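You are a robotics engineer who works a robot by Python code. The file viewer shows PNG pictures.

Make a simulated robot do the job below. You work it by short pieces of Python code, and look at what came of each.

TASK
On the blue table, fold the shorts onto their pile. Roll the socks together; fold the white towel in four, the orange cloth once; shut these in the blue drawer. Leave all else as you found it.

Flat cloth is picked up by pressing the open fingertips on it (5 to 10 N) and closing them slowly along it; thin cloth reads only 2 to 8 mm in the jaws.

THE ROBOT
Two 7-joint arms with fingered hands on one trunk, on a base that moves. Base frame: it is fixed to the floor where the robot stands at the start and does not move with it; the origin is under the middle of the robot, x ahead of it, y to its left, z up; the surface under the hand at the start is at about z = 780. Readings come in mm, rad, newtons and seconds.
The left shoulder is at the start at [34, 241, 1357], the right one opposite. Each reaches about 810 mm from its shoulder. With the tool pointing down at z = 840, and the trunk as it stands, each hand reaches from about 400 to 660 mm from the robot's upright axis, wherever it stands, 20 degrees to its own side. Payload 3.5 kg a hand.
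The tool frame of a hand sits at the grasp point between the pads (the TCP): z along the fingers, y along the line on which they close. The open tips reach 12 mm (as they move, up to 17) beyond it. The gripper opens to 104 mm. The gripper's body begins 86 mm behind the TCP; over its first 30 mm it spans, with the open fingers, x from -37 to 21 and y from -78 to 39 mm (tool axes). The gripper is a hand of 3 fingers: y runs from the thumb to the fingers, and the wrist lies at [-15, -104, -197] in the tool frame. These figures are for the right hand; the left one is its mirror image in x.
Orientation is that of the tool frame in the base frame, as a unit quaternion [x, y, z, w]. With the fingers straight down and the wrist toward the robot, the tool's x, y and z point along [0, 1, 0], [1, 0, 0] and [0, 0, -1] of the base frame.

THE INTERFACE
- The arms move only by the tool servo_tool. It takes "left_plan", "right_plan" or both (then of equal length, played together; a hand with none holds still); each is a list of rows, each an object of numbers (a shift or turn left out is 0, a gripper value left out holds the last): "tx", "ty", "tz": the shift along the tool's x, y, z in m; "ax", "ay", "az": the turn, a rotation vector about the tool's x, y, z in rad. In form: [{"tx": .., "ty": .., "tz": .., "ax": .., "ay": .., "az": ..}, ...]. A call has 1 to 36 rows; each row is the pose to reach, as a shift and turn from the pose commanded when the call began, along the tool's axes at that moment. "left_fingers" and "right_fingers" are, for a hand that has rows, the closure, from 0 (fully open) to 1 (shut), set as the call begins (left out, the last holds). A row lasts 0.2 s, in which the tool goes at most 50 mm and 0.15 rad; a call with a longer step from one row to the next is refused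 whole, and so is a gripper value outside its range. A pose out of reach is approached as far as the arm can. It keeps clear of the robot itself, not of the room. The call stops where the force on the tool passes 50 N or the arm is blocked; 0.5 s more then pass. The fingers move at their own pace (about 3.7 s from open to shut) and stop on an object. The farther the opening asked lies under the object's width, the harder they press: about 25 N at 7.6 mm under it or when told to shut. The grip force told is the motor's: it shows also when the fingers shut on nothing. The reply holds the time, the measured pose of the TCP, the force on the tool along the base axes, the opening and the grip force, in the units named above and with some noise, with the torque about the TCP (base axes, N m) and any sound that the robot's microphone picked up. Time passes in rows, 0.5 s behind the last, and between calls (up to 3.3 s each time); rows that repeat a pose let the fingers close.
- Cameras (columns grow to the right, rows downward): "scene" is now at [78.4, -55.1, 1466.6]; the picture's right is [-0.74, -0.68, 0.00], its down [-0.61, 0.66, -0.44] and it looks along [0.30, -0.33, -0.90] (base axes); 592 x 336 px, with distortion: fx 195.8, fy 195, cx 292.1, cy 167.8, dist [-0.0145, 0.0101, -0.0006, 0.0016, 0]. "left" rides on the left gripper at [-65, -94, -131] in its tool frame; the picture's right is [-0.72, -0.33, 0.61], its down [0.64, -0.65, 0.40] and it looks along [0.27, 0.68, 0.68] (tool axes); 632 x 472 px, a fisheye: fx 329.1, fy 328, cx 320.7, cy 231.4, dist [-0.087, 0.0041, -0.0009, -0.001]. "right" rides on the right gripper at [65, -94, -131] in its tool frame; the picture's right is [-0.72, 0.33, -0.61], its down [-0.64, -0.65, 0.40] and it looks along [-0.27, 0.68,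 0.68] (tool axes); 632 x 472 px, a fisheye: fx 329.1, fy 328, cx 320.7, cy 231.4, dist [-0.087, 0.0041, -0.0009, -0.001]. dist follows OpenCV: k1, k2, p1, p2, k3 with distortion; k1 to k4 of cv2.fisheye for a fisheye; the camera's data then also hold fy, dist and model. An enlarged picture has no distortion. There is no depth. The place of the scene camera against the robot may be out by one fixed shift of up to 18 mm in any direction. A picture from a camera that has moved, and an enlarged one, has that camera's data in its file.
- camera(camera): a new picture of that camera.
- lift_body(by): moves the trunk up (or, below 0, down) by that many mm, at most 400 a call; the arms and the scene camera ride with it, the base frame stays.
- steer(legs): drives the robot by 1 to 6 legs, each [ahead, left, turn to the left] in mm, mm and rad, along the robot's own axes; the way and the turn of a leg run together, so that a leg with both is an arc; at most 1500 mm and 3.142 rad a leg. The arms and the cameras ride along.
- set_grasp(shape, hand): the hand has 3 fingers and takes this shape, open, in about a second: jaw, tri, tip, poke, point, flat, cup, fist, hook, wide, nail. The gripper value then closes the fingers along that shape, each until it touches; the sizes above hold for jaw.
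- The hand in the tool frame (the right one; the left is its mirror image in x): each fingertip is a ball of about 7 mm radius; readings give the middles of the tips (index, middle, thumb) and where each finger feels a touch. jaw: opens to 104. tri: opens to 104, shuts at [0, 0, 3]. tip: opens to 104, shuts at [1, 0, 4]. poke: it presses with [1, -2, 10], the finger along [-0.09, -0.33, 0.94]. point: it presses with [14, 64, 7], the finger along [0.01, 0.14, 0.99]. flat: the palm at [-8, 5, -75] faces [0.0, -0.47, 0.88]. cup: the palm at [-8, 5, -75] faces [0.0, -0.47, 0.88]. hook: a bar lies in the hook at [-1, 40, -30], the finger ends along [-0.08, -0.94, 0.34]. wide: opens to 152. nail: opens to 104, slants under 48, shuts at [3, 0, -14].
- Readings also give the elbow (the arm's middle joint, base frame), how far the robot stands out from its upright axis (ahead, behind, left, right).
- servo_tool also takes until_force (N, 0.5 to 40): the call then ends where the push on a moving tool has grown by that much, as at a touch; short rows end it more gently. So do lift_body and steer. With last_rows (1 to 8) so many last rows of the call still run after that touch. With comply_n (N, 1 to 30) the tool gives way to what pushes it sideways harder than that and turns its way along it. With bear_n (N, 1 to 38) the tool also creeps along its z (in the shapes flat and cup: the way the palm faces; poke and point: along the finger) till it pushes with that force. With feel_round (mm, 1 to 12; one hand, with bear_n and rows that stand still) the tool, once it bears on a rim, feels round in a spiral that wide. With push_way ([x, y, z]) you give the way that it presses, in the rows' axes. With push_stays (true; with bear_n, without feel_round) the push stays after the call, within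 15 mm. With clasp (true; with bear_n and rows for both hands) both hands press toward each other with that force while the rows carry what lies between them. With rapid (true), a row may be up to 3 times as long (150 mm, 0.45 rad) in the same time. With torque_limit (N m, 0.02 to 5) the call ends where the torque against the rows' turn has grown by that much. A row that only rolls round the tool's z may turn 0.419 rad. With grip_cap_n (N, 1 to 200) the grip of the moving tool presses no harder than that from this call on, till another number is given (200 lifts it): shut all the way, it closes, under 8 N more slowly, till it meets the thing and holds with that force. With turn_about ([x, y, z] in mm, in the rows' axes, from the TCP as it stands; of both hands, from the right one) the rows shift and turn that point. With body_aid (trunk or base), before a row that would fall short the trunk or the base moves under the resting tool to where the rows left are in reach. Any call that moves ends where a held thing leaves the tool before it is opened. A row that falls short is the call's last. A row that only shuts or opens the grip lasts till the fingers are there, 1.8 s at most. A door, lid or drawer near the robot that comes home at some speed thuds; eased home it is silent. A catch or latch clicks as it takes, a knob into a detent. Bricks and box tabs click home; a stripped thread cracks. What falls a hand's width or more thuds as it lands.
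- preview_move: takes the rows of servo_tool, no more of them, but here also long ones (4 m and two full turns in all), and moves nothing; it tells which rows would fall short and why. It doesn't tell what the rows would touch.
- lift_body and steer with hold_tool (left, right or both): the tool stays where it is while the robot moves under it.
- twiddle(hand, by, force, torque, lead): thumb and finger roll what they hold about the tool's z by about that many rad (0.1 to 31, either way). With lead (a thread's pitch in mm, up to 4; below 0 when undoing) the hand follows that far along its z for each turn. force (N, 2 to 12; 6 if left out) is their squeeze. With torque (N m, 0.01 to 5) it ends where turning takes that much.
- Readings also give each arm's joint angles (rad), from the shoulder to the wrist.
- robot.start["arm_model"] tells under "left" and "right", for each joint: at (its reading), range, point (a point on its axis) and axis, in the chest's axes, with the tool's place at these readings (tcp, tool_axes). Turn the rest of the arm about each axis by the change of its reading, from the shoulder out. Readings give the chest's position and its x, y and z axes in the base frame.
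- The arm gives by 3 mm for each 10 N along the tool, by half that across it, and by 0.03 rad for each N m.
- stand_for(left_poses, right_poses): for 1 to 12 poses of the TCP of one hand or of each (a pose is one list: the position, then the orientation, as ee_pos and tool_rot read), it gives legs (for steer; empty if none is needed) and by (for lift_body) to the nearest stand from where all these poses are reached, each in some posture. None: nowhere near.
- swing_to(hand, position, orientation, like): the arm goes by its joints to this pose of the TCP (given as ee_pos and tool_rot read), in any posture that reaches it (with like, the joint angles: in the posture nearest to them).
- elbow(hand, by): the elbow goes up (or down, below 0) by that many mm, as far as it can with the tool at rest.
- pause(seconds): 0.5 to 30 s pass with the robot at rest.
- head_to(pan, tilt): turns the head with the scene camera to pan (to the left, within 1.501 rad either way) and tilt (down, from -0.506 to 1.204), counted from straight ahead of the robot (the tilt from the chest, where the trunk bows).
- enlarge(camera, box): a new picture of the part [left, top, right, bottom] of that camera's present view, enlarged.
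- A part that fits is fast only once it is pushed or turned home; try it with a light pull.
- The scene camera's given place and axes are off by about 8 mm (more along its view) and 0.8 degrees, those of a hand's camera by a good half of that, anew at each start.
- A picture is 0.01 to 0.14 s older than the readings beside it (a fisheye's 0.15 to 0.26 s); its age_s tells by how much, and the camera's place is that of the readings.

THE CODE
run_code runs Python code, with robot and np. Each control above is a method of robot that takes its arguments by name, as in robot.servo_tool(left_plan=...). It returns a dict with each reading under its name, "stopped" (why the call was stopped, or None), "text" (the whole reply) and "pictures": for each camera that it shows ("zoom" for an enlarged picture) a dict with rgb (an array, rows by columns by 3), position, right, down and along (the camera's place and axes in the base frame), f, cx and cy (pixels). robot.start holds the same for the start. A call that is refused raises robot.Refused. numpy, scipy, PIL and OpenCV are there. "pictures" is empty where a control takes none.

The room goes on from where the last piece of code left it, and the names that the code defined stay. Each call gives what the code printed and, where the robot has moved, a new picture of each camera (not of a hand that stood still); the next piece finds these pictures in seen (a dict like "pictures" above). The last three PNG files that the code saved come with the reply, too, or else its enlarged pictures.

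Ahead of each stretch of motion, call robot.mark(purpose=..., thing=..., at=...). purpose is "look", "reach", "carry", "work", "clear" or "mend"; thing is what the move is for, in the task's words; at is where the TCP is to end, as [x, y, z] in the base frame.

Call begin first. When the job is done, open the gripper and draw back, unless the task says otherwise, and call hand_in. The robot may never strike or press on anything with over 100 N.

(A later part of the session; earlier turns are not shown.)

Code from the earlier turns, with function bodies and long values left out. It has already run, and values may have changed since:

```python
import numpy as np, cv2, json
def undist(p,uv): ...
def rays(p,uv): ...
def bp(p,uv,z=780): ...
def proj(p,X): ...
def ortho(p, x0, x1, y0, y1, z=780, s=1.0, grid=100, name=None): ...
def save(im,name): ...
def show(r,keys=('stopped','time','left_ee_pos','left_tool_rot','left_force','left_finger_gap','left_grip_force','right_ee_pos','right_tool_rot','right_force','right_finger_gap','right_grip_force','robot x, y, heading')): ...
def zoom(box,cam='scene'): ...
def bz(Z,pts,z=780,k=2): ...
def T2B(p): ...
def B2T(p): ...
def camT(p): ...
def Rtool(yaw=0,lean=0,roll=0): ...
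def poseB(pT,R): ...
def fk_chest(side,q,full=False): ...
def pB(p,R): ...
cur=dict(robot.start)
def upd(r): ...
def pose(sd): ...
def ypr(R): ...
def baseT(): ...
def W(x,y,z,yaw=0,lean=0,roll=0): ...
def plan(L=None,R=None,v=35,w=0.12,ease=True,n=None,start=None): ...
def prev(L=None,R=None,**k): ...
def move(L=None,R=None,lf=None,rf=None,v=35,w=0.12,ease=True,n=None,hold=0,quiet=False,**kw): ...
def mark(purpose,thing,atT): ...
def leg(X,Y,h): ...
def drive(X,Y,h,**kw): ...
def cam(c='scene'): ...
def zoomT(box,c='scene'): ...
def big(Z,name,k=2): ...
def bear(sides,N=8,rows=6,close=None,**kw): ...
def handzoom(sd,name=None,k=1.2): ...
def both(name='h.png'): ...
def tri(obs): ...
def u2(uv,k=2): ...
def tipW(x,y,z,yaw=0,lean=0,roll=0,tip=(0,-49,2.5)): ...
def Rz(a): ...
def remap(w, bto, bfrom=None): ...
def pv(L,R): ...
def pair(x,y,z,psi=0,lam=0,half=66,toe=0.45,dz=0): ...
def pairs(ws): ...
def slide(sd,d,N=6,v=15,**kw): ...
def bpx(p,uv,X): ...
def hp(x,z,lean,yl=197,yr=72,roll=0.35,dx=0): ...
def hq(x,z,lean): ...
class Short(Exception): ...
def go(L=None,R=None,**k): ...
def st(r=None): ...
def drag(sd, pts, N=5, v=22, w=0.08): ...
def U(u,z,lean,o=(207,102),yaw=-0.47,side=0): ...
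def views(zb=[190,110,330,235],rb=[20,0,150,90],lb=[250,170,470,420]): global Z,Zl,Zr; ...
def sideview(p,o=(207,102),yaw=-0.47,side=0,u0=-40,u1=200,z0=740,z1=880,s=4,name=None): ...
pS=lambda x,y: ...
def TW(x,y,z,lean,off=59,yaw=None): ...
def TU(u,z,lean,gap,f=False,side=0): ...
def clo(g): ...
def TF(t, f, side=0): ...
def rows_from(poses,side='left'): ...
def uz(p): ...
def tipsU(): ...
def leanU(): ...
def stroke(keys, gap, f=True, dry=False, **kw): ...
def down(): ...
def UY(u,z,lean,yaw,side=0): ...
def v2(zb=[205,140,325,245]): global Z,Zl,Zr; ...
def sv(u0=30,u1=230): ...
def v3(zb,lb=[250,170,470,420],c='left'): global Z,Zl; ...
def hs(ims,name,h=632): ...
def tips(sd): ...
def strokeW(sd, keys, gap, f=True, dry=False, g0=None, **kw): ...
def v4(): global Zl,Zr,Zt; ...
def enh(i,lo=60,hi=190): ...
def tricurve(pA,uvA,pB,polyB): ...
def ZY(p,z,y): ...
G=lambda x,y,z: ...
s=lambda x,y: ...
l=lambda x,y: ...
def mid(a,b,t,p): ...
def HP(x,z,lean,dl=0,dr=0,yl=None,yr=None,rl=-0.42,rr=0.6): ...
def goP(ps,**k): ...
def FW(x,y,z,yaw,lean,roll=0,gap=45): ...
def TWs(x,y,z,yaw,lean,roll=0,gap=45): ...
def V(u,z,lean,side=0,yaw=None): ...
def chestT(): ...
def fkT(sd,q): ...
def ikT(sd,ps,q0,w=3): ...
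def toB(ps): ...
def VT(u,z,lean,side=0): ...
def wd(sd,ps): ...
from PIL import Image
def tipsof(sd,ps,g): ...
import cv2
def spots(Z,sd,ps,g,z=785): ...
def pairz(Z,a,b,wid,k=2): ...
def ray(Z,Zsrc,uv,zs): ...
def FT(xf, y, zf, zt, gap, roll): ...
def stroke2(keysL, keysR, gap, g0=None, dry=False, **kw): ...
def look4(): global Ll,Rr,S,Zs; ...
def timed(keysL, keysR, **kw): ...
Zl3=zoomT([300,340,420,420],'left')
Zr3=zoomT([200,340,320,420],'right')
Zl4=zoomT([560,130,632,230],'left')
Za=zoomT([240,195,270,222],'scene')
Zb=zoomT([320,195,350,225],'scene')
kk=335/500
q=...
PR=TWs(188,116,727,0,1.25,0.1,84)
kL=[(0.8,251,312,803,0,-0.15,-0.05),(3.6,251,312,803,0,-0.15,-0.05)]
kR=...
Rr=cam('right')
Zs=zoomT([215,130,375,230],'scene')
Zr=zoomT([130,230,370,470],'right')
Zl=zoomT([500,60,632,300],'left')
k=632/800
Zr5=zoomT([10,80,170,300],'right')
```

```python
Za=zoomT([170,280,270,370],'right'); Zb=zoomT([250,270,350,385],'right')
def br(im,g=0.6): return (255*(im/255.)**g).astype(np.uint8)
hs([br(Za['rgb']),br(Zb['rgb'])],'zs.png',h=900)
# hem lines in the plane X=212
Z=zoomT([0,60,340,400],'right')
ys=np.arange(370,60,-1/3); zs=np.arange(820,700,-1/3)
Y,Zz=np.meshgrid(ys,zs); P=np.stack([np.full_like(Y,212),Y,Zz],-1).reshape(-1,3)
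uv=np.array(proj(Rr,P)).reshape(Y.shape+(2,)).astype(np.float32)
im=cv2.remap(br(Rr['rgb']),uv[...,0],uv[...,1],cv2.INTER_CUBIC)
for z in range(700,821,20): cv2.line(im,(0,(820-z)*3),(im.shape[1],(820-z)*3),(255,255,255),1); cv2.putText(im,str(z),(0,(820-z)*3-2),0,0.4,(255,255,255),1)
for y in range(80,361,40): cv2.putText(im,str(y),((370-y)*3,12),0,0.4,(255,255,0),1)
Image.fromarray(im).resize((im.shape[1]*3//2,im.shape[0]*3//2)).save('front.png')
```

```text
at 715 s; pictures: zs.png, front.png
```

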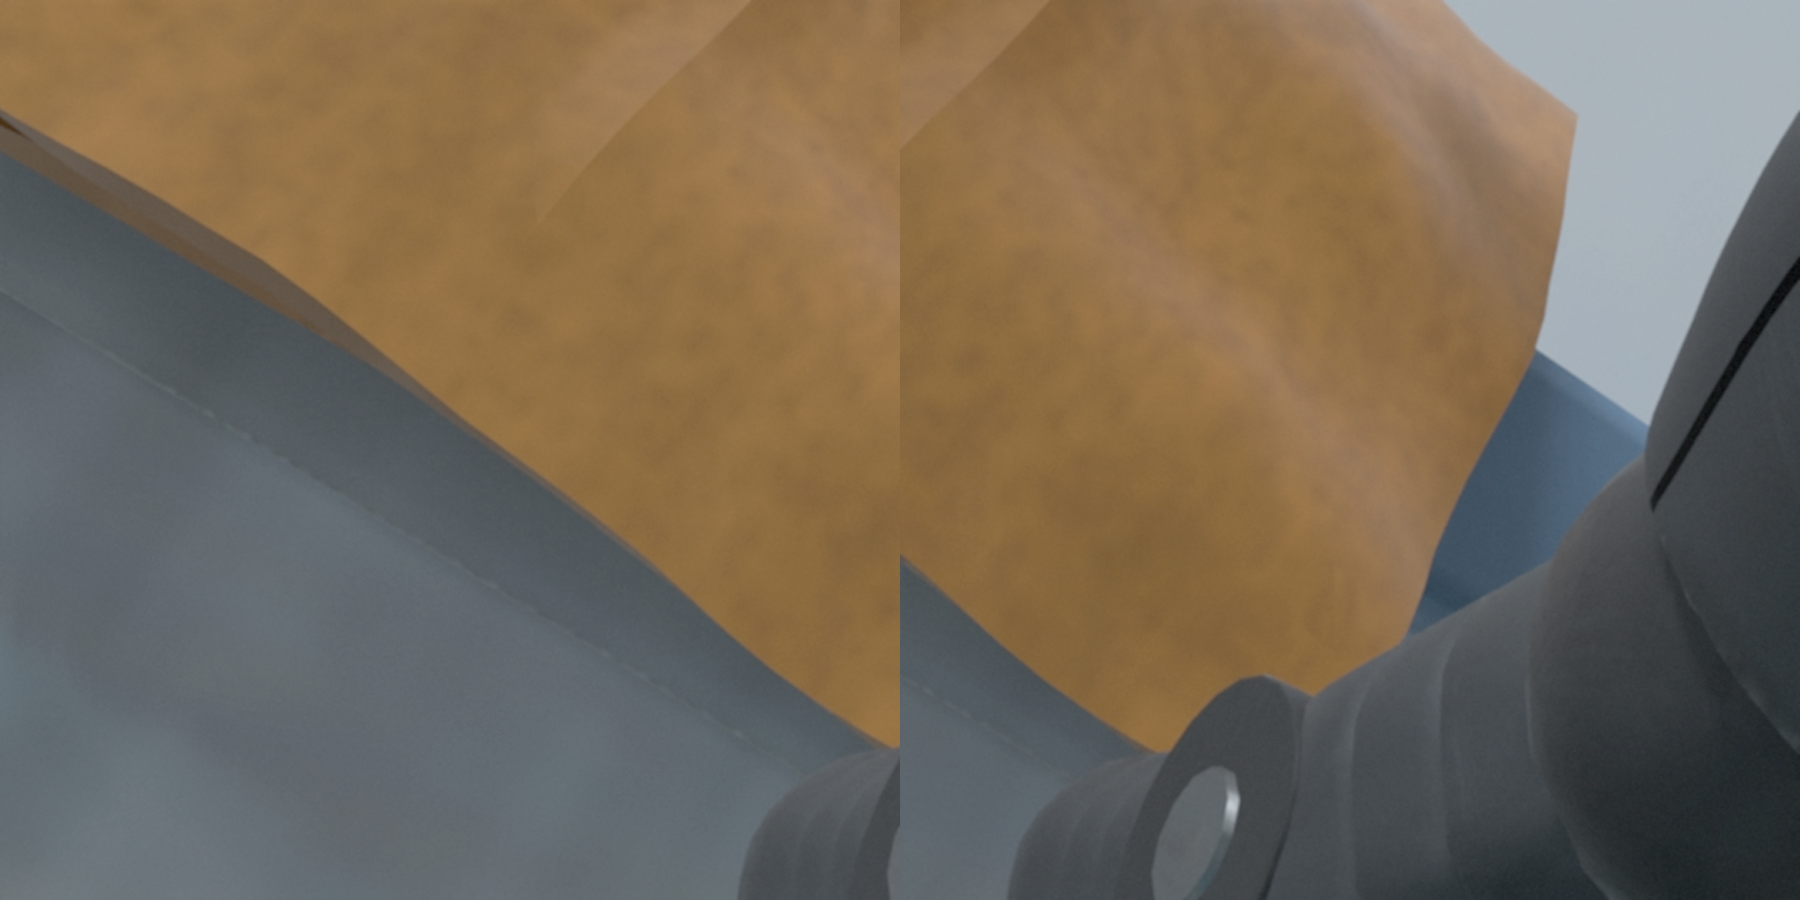

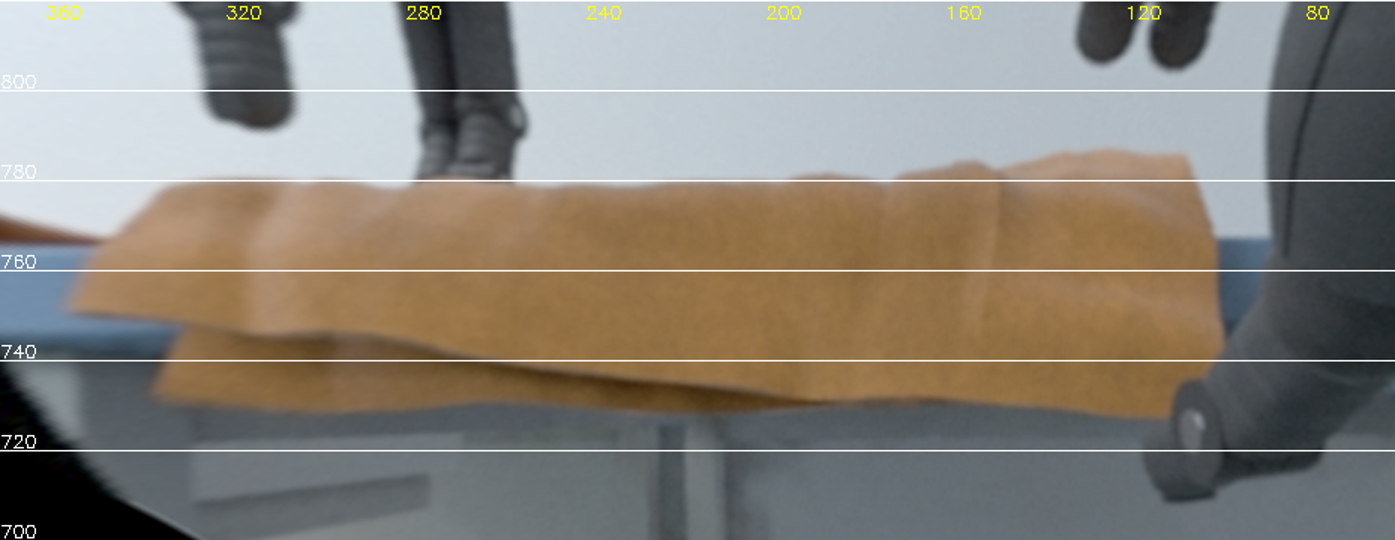

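```python
mark('work','orange cloth',(264,116,757))
def K(t,ps): return (t,*ps[0],*ypr(ps[1]))
g=82
R1=FW(258,116,808,0,1.17,0.06,g); R2=FW(273,116,794.5,0,1.05,0.04,g); R3=FW(297,116,794.5,0,0.97,0.04,g)
for r_ in (R1,R2,R3): print(r_[0].round(),tipsof('right',r_,g)[:3])
kL=[(0.8,251,312,803,0,-0.15,-0.05),(1.4,251,312,802.5,0,-0.15,-0.05),(1.6,251.5,312,802.5,0,-0.15,-0.05),(3.0,271,312,802.5,0,-0.15,-0.05)]
kR=[K(0.8,R1),K(1.4,R2),K(1.6,FW(273.5,116,794.5,0,1.05,0.04,g)),K(3.0,R3)]
timed(kL,kR)
S=cam('scene'); Ll=cam('left'); Rr=cam('right')
Zs=zoomT([215,130,375,230],'scene'); big(Zs,'zs.png',2)
```

```text
[236. 116. 765.] [array([257.5, 122. , 808.2]), array([258.9, 105. , 807.6]), array([219.3, 115.9, 719.4])]
[246. 116. 755.] [array([272.6, 122. , 794.7]), array([273.6, 105. , 794.1]), array([223.9, 116. , 711.2])]
[267. 116. 757.] [array([296.6, 122. , 794.7]), array([297.6, 105. , 794.1]), array([241.4, 116. , 715.4])]
l [270.  311.6 803.4] ypr [-0.   -0.15 -0.05] F [-1.7 -0.2  2.9] gap 54.3 grip 0.0 elb [ 68. 585. 991.] | r [266.1 115.3 758.1] ypr [-0.    0.97  0.04] F [-0.2  0.5  3.6] gap 82.1 grip 0.2 elb [ -71. -151.  859.]
   base [-283.81  222.97   -0.01] chest z 1109.4 t 718.5
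left [array([235.2, 311.2, 804.8]), array([303.8, 311.4, 794.8])]
right [array([240.3, 114.8, 714.8]), array([296.9, 115.4, 796.5])]
at 719 s; pictures: scene, right, left, zs.png
```

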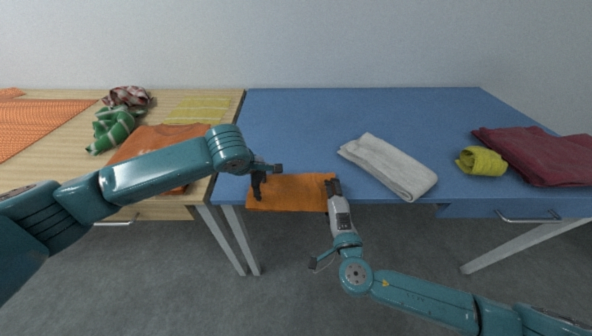

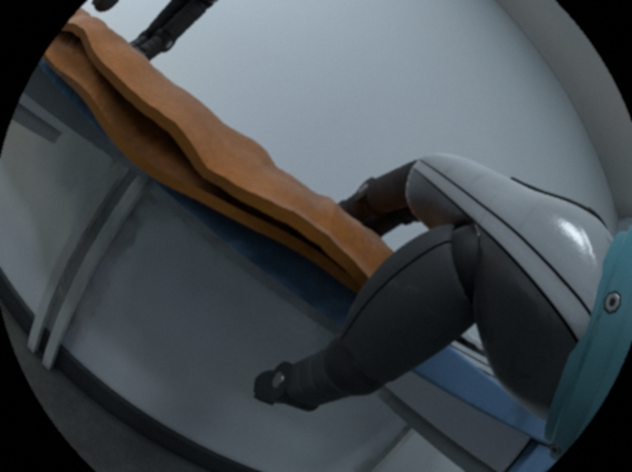

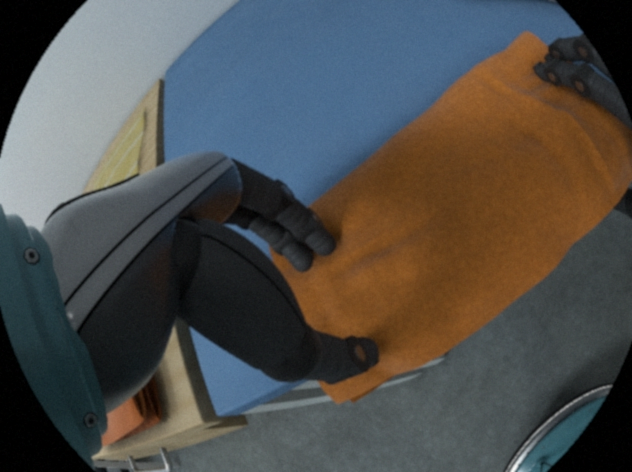

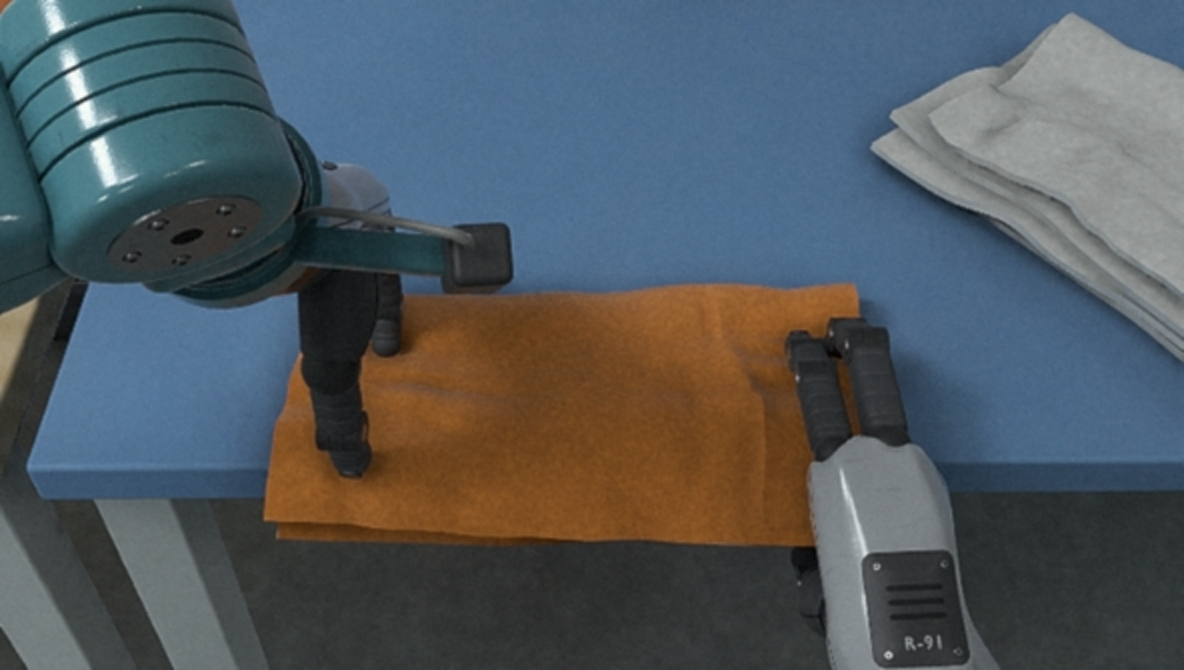

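```python
mark('clear','orange cloth',(160,-10,730))
kL=[(0.6,268,313,830,0,-0.08,-0.07),(1.6,215,380,885,0,0.35,-0.18),(2.8,140,470,900,0,0.8,-0.25)]
kR=[K(0.4,FW(294,116,808,0,1.05,0.04,g)),K(1.2,FW(222,112,815,0,1.2,0.06,g)),(1.8,165,80,762,0,1.27,0.08),(2.8,160,-10,730,0,1.3,0.1)]
timed(kL,kR)
Zs=zoomT([215,130,375,230],'scene'); big(Zs,'zs.png',2)
a=ortho(Zs,180,360,60,370,z=790,s=3,grid=20,name='ortho.png')
print(cur['left_joint angles'],cur['right_joint angles'])
```

```text
Traceback (most recent call last):
  File "code225", line 4, in <module>
    timed(kL,kR)
    ~~~~~^^^^^^^
  File "code218", line 14, in timed
    if 'every row' not in t: raise Short(t)
                             ^^^^^^^^^^^^^^
Short: left hand would fall short: row 9, 10, 11, 12, 13, 14 (row 9: joint 4 at its end (1 is at the shoulder); short by 4.0 mm and 0.017 rad; the last pose is in reach with the trunk moved by 50.0 mm; with body_aid the robot looks for a place from which the rows are in reach)
left fingertips at the last pose, as now bent (base frame): [[317.0, 376.0, 922.0], [326.0, 390.0, 920.0], [274.0, 398.0, 872.0]]
right fingertips at the last pose, as now bent (base frame): [[164.0, -65.0, 776.0], [160.0, -81.0, 776.0], [137.0, -61.0, 681.0]]
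at 719 s; pictures: scene
```

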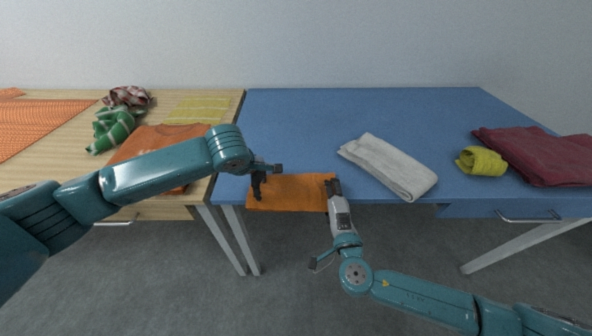

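```python
kL=[(0.6,268,313,830,0,-0.08,-0.07),(1.6,255,360,862,0,0.3,-0.16),(2.8,240,410,865,0,0.65,-0.22)]
print(wd('left',W(240,410,865,0,0.65,-0.22)))
timed(kL,kR)
Zs=zoomT([215,130,375,230],'scene'); big(Zs,'zs.png',2)
a=ortho(Zs,180,360,60,370,z=790,s=3,grid=20,name='ortho.png')
print(cur['left_joint angles'],cur['right_joint angles'])
```

```text
276
l [240.4 410.1 863.9] ypr [-0.    0.65 -0.22] F [ 1.4  0.7 -1.4] gap 54.0 grip 0.0 elb [-72. 719. 993.] | r [159.4 -10.5 729.8] ypr [0.01 1.3  0.08] F [0.2 1.1 3.1] gap 81.7 grip 0.0 elb [-135. -221.  884.]
   base [-283.81  222.97   -0.01] chest z 1109.3 t 722.0
left [array([215.1, 409.1, 840.1]), array([270.1, 409.2, 881.8])]
right [array([148.7, -11. , 680.5]), array([176.3, -10. , 776. ])]
[0.934, 1.122, -1.276, 2.365, -0.346, -1.042, 1.698] [0.457, 0.815, -1.477, 1.609, -1.724, -1.511, 2.41]
at 722 s; pictures: scene, right, left, zs.png, ortho.png
```

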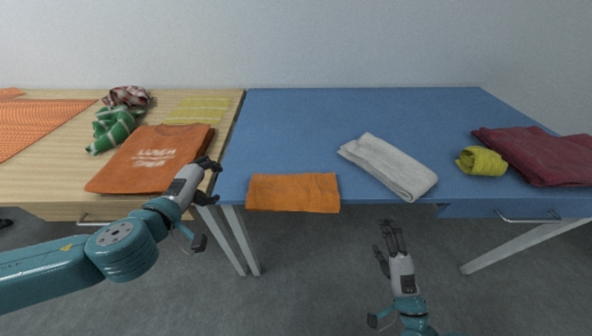

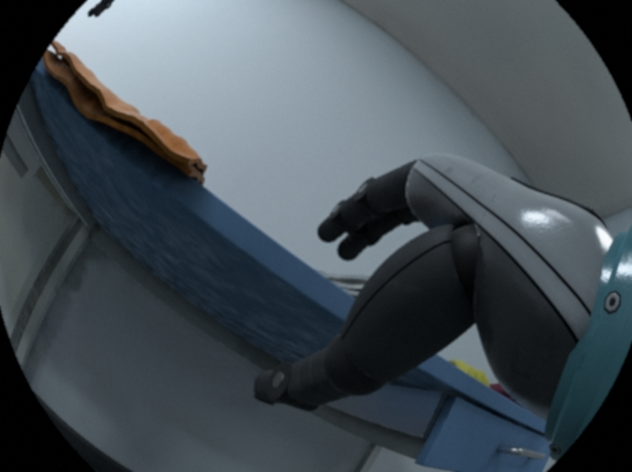

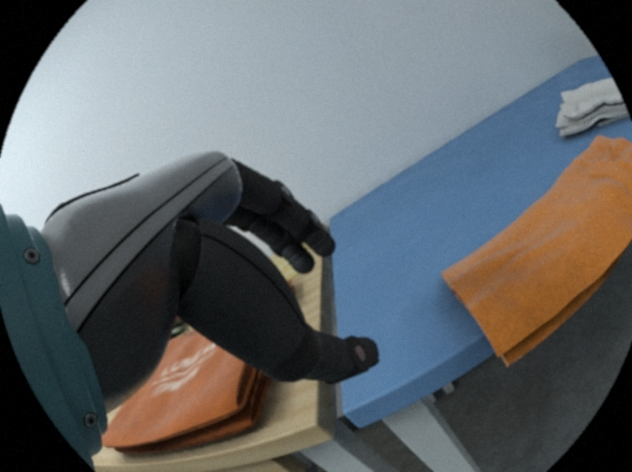

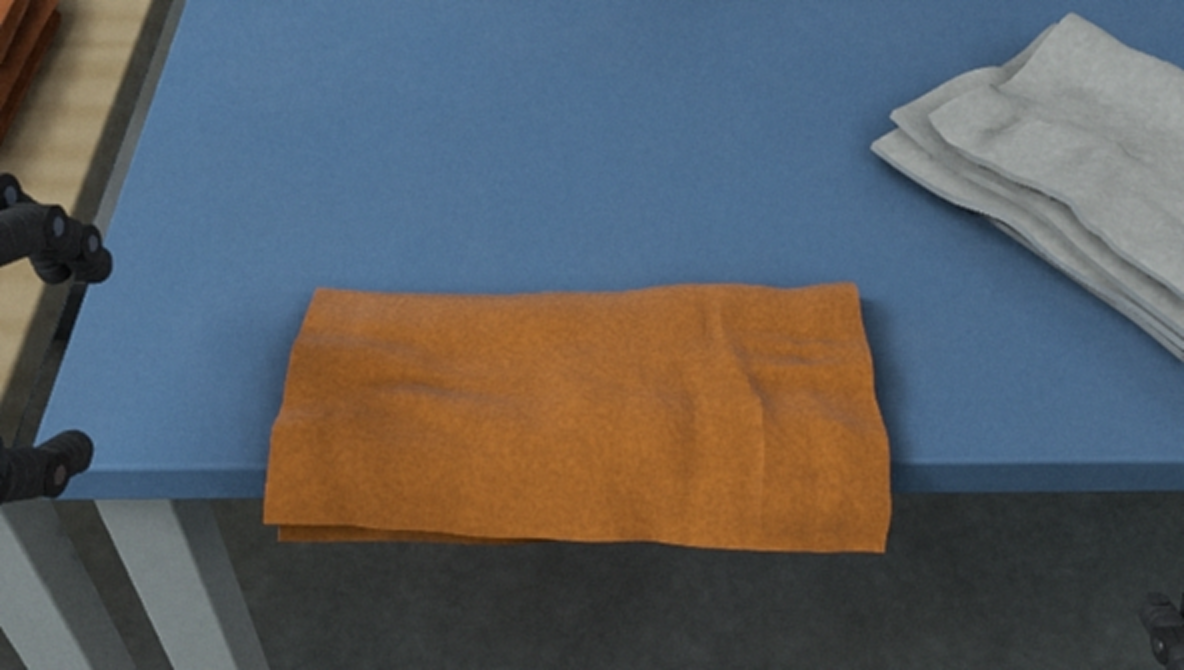

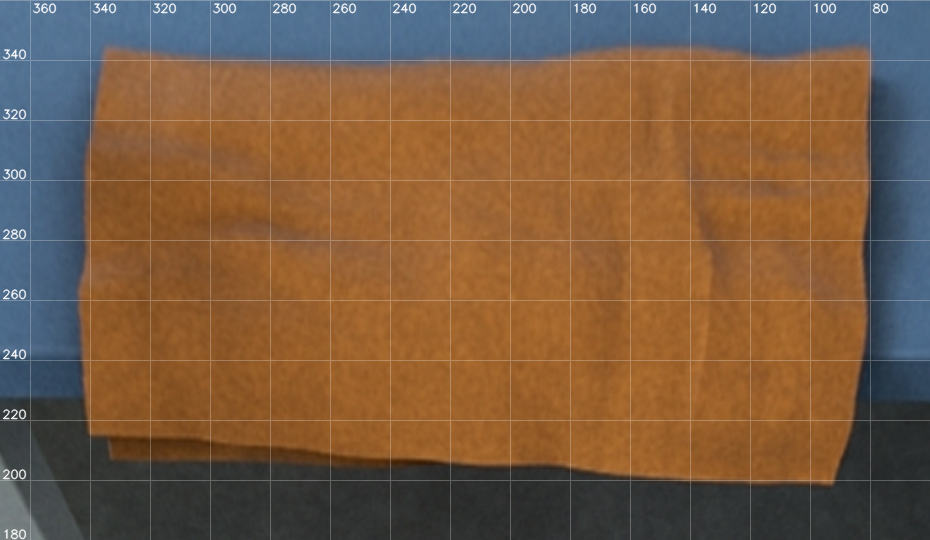

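```python
mark('reach','blue drawer',(63,-463,730))
drive(-380,-230,0)
print(cur['stopped'],cur['stands out'])
S=cam('scene'); Image.fromarray(S['rgb']).resize((1776,1008),Image.LANCZOS).save('scene.png')
```

```text
l [139.5 -33.6 864.2] ypr [ 0.01  0.65 -0.21] F [ 1.4  1.4 -1.8] gap 54.0 grip 0.0 elb [-177.  272.  993.] | r [  64.6 -454.3  729.9] ypr [0.02 1.3  0.09] F [0.1 0.6 2.9] gap 81.7 grip 0.0 elb [-227. -668.  884.]
   base [-383.92 -228.54    0.  ] chest z 1109.3 t 724.6
None [570.0, 240.0, 560.0, 510.0]
at 725 s; pictures: scene, right, left, scene.png
```

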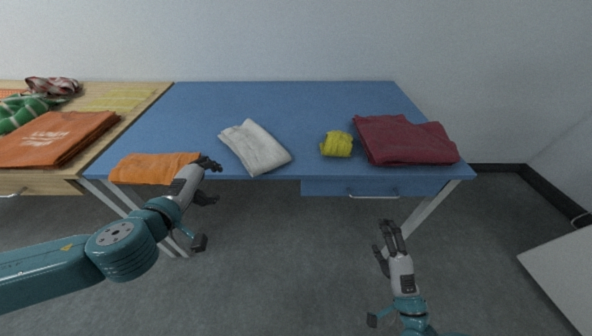

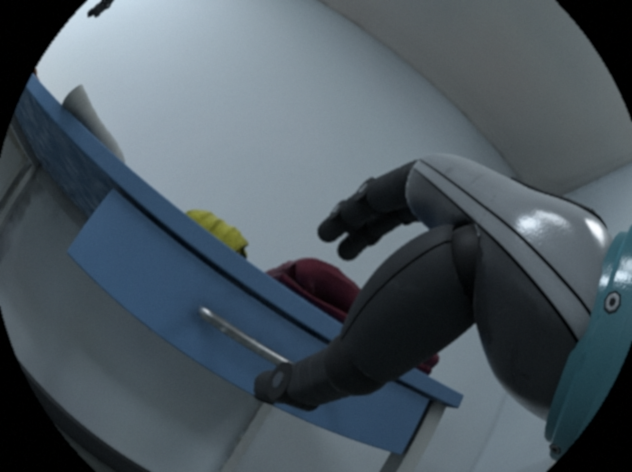

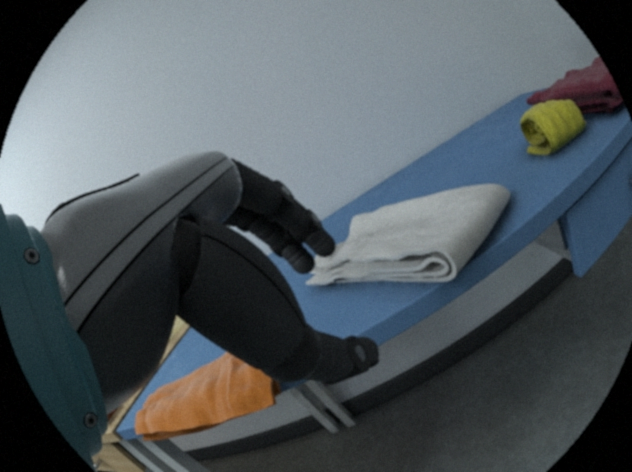

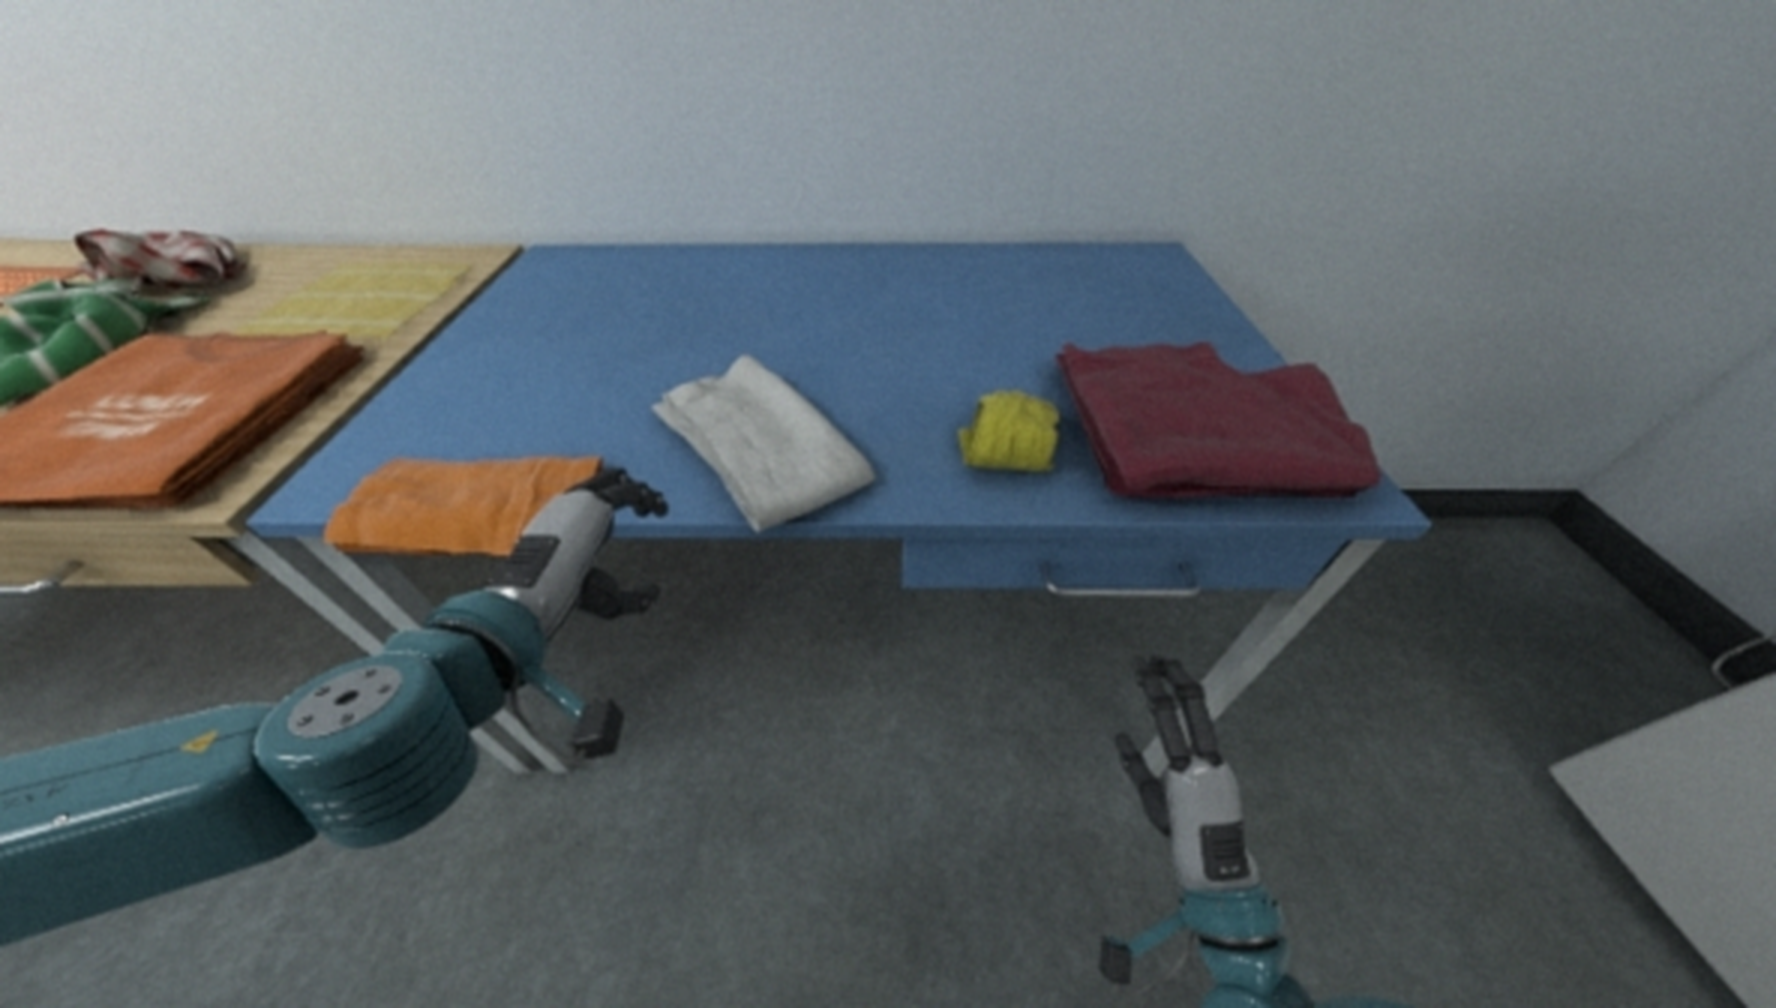

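```python
Rr=cam('right')
Zs=zoomT([335,175,415,210],'scene'); Zr=zoomT([185,285,305,385],'right')
hs([Zs['rgb'],Zr['rgb']],'zs.png',h=632)
q=np.array(cur['right_joint angles'])
for x in (150,219,150,50,-30,-90,-130):
    ps=W(x,-490,696,0,1.2,0.0); out=ikT('right',ps,q); print(x,np.round(out[0],2),round(out[1],2),wd('right',ps)); q=np.array(out[0])
```

```text
150 [ 0.57  0.72 -1.4   1.37 -1.56 -1.34  2.48] 0.02 490
219 [ 0.7   0.61 -1.39  1.14 -1.54 -1.23  2.59] 0.03 524
150 [ 0.57  0.72 -1.4   1.37 -1.55 -1.35  2.48] 0.03 490
50 [ 0.4   0.83 -1.46  1.57 -1.63 -1.53  2.4 ] 0.02 455
-30 [ 0.26  0.86 -1.52  1.64 -1.73 -1.69  2.35] 0.01 442
-90 [ 0.15  0.87 -1.57  1.65 -1.81 -1.81  2.33] 0.01 441
-130 [ 0.08  0.85 -1.6   1.62 -1.87 -1.89  2.32] 0.01 445
at 725 s; pictures: zs.png
```

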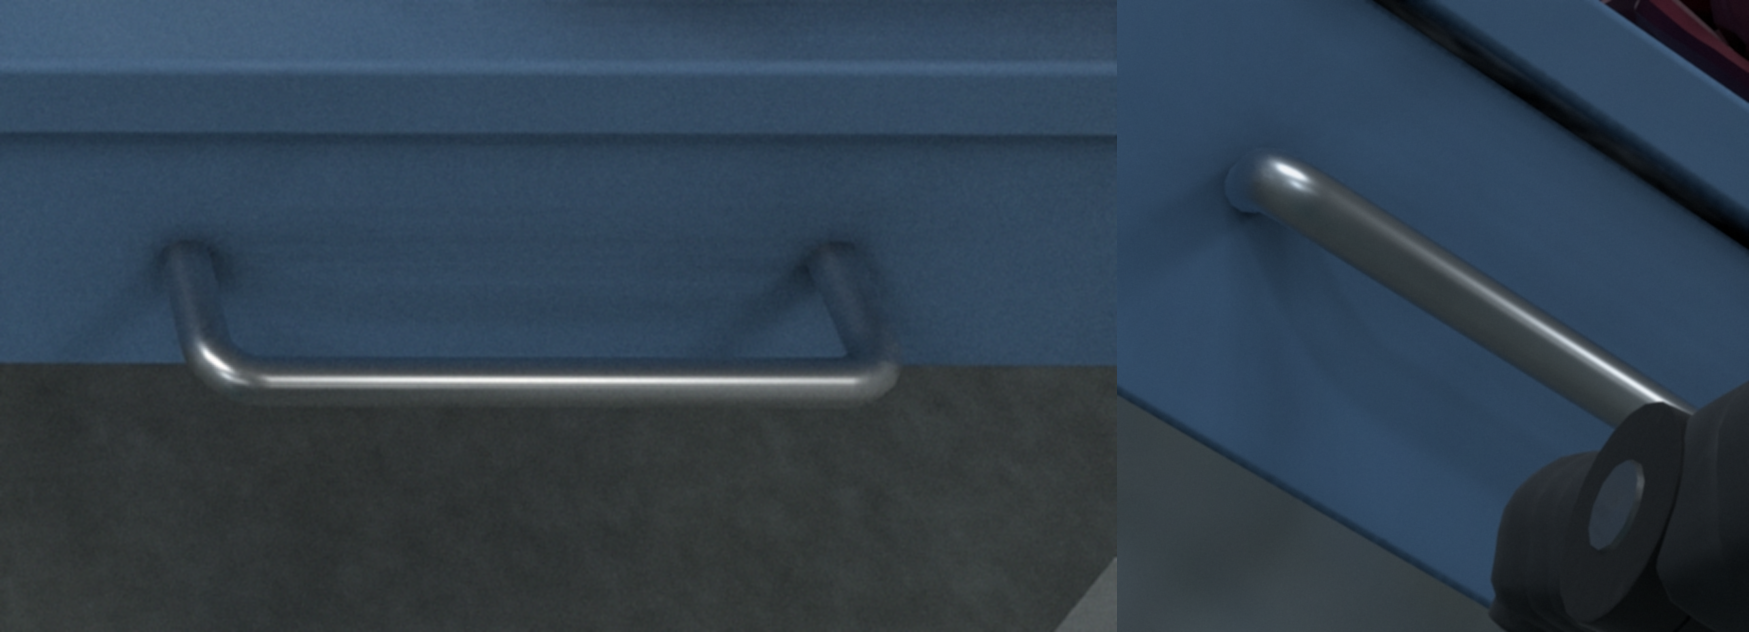

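```python
ks=335/632
print('post foot',tri([(Zs,(192*ks,262*ks)),(Zr,(1255-1117,185))]))
print('bend',tri([(Zs,(222*ks,368*ks)),(Zr,(1285-1117,185))]))
for X in (205,210): print(X,bpx(Zr,(1450-1117,290),X).round(1),bpx(Zr,(1650-1117,405),X).round(1))
for z in (695,700,705): print(z,bp(Zs,(550*ks,383*ks),z).round(),bp(Zs,(192*ks,262*ks),z).round(),bp(Zs,(835*ks,262*ks),z).round())
print('edge',bp(Zs,(550*ks,68*ks),780).round(), bpx(Zs,(550*ks,134*ks),242).round(), bpx(Zs,(550*ks,364*ks),248).round())
print('table underside/top by hand cam',bpx(Zr,(1600-1117,128),238).round(),bpx(Zr,(1700-1117,62),238).round(),bpx(Zr,(1300-1117,508),243).round())
print('thumb',bpx(Zr,(1555-1117,560),tips('right')[0][0]).round(),tips('right')[0].round())
```

```text
post foot (array([ 249.8, -421.7,  701.6]), [4.1, 4.1])
bend (array([ 217.6, -423.9,  701.8]), [2.6, 2.6])
205 [[ 205.  -459.1  700.1]] [[ 205.  -507.3  702.1]]
210 [[ 210.  -460.1  700.5]] [[ 210.  -509.   702.6]]
695 [[ 218. -508.  695.]] [[ 256. -428.  695.]] [[ 255. -591.  695.]]
700 [[ 215. -506.  700.]] [[ 252. -427.  700.]] [[ 252. -588.  700.]]
705 [[ 211. -503.  705.]] [[ 248. -425.  705.]] [[ 248. -584.  705.]]
edge [[ 245. -490.  780.]] [[ 242. -495.  760.]] [[ 248. -527.  662.]]
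table underside/top by hand cam [[ 238. -475.  750.]] [[ 238. -487.  777.]] [[ 243. -464.  653.]]
thumb [[  54. -454.  673.]] [  54. -455.  681.]
at 725 s; pictures: none, as the robot has not moved
```

```python
mark('reach','blue drawer',(216,-492,699))
kR=[(1.0,140,-482,712,0,1.24,0.03),(1.8,188,-491,702,0,1.2,0.0),(2.6,216,-492,699,0,1.2,0.0)]
timed(None,kR,right_fingers=clo(36))
Zr=zoomT([200,200,400,400],'right'); Zs=zoomT([335,175,415,215],'scene'); hs([Zs['rgb'],Zr['rgb']],'zs.png',h=632)
```

```text
l [139.8 -32.4 863.9] ypr [ 0.01  0.65 -0.21] F [ 1.4  1.2 -1.9] gap 54.0 grip 0.0 elb [-177.  272.  993.] | r [ 216.4 -491.7  699.3] ypr [0.  1.2 0. ] F [0.  0.2 2.8] gap 35.7 grip 0.1 elb [-163. -622.  874.]
   base [-383.9  -228.31    0.  ] chest z 1109.3 t 727.6
left [array([114.4, -33.8, 840.1]), array([169.5, -32.9, 881.7])]
right [array([ 209.9, -491.1,  673.8]), array([ 229.1, -491.7,  721. ])]
at 728 s; pictures: scene, right, zs.png
```

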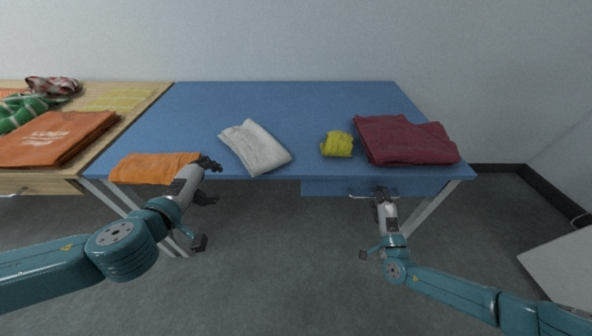

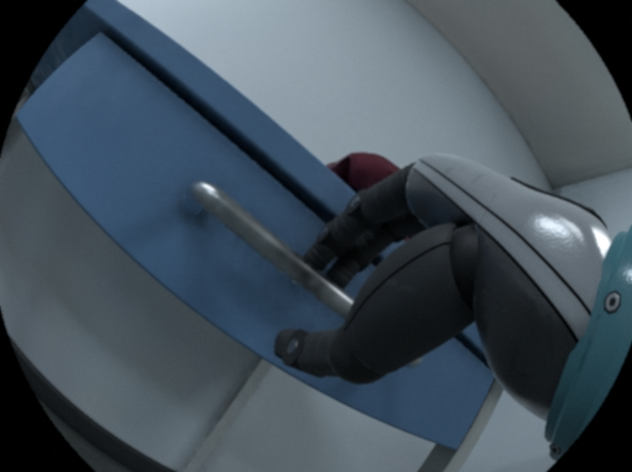

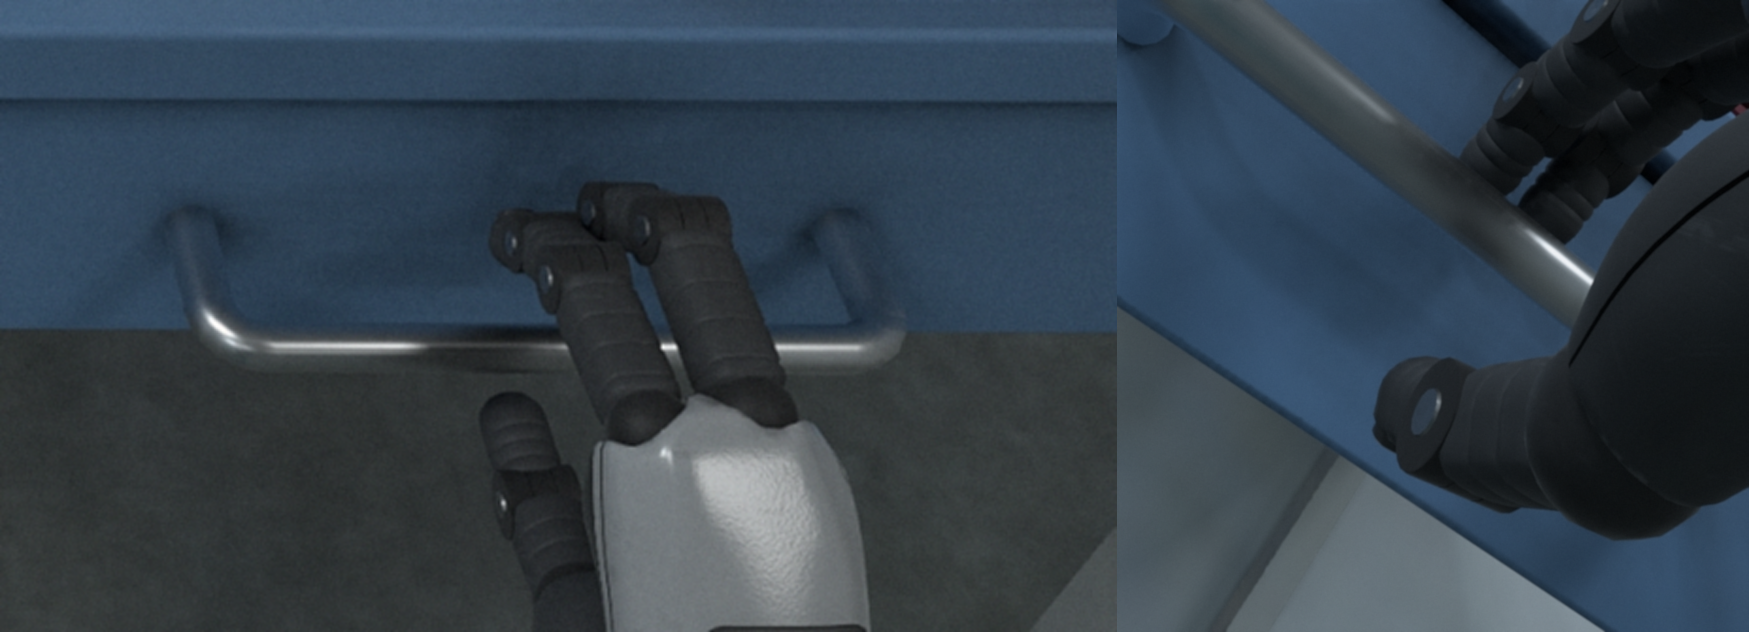

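```python
for X in (204,208,212): print(X,bpx(Zr,(1480-1117,210),X).round(1))
print(tri([(Zr,(1400-1117,148)),(Zs,(430*ks,350*ks))]))
go(None,[W(217,-492,700,0,1.2,0)],n=3,ease=False,hold=5,rf=1.0)
print(cur['right_fingertips'],cur['right_ft_torque'],[l for l in cur['text'].split('\n') if 'touch' in l or 'sound' in l])
```

```text
204 [[ 204.  -480.3  701.2]]
208 [[ 208.  -481.8  702.4]]
212 [[ 212.  -483.3  703.6]]
(array([ 212. , -468.5,  704.5]), [4.9, 4.9])
  >> right_touch: [[8.0, 7.0, -4.4], [-9.3, 5.1, -3.5], [1.2, 0.2, -5.8]]
l [140.6 -32.3 863.4] ypr [ 0.01  0.65 -0.21] F [ 1.6  1.1 -1.8] gap 54.0 grip 0.0 elb [-177.  272.  993.] | r [ 219.6 -492.   696.9] ypr [-0.02  1.19  0.01] F [8.3 0.5 2.8] gap 0.0 grip 24.8 elb [-161. -620.  873.]
   base [-383.9  -228.31    0.  ] chest z 1109.2 t 730.8
[[9.4, 5.9, 1.7], [-11.5, 1.0, 2.3], [-1.1, -0.5, 1.2]] [0.25, 0.48, -0.1] ['right_touch: [[8.0, 7.0, -4.4], [-9.3, 5.1, -3.5], [1.2, 0.2, -5.8]]']
at 731 s; pictures: scene, right
```

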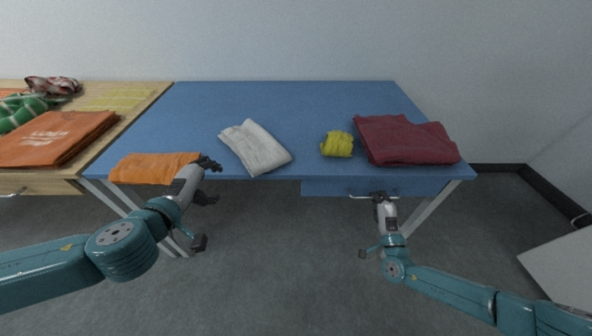

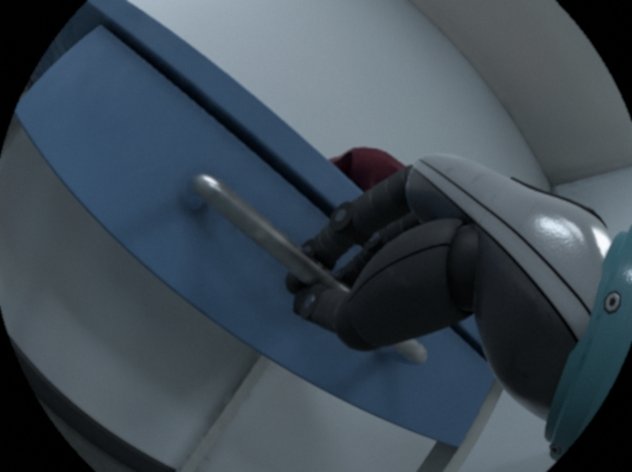

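```python
mark('work','blue drawer',(17,-492,700))
kR=[(0.6,209,-492,700,0,1.2,0),(1.2,188,-492,700,0,1.2,0),(2.8,55,-492,700,0,1.2,0),(3.6,17,-492,700,0,1.2,0)]
r=timed(None,kR,comply_n=12)
print(r['stopped'],[l for l in cur['text'].split('\n') if 'touch' in l or 'sound' in l or 'heard' in l])
S=cam('scene'); Zs=zoomT([280,150,480,280],'scene'); big(Zs,'zs.png',2)
```

```text
>> right_touch: [[7.0, 9.7, -10.4], -, [0.0, -1.4, -4.1]]
l [140.7 -32.5 863.3] ypr [ 0.01  0.65 -0.21] F [ 1.4  1.5 -1.7] gap 54.0 grip 0.0 elb [-177.  272.  993.] | r [  17.3 -490.7  697.8] ypr [ 0.02  1.19 -0.02] F [ 8.4  3.7 -4.6] gap 0.0 grip 25.2 elb [-264. -678.  887.]
   base [-383.9  -228.31    0.  ] chest z 1109.2 t 734.9
left [array([115.2, -33.9, 839.6]), array([170.4, -33. , 881.1])]
right [array([  17.1, -490.3,  696.3]), array([  20.7, -490.7,  700.2])]
None ['right_touch: [[7.0, 9.7, -10.4], -, [0.0, -1.4, -4.1]]']
at 735 s; pictures: scene, right, zs.png
```

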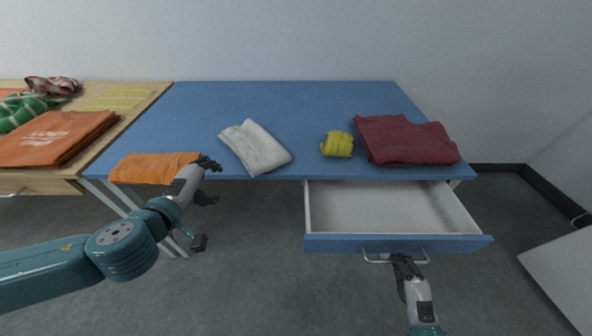

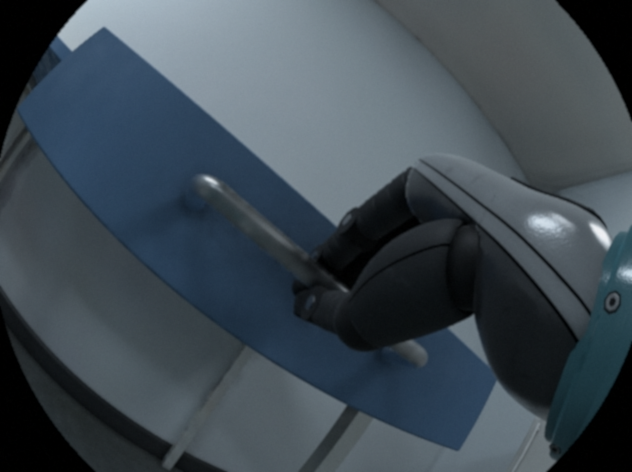

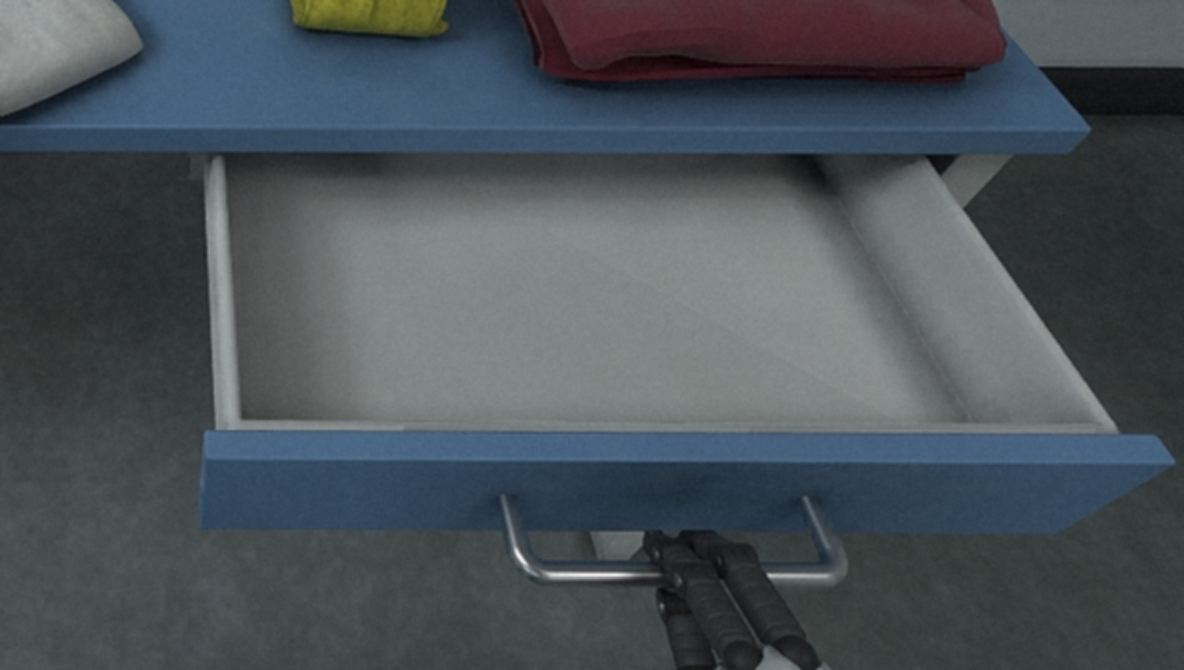

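```python
mark('work','blue drawer',(-93,-491,699))
go(None,[W(-93,-491,699.5,0.01,1.2,-0.01)],v=6,ease=False,until_force=10,comply_n=12)
print(cur['stopped'],cur['right_joint angles'])
S=cam('scene'); Zs=zoomT([270,150,560,330],'scene'); big(Zs,'zs.png',2)
```

```text
>> right_touch: [[7.2, 9.4, -11.2], [-8.1, 3.4, -2.5], [1.7, -1.1, -5.1]]
l [140.6 -32.4 863.2] ypr [ 0.01  0.65 -0.21] F [ 1.1  1.3 -1.6] gap 54.0 grip 0.0 elb [-177.  272.  993.] | r [ -92.6 -490.9  698.3] ypr [ 0.03  1.2  -0.02] F [ 8.9  7.1 -6.5] gap 0.0 grip 24.6 elb [-312. -682.  892.]
   base [-383.9  -228.31    0.  ] chest z 1109.2 t 739.7
None [0.077, 0.878, -1.47, 1.66, -1.861, -1.761, 2.339]
at 740 s; pictures: scene, right, zs.png
```

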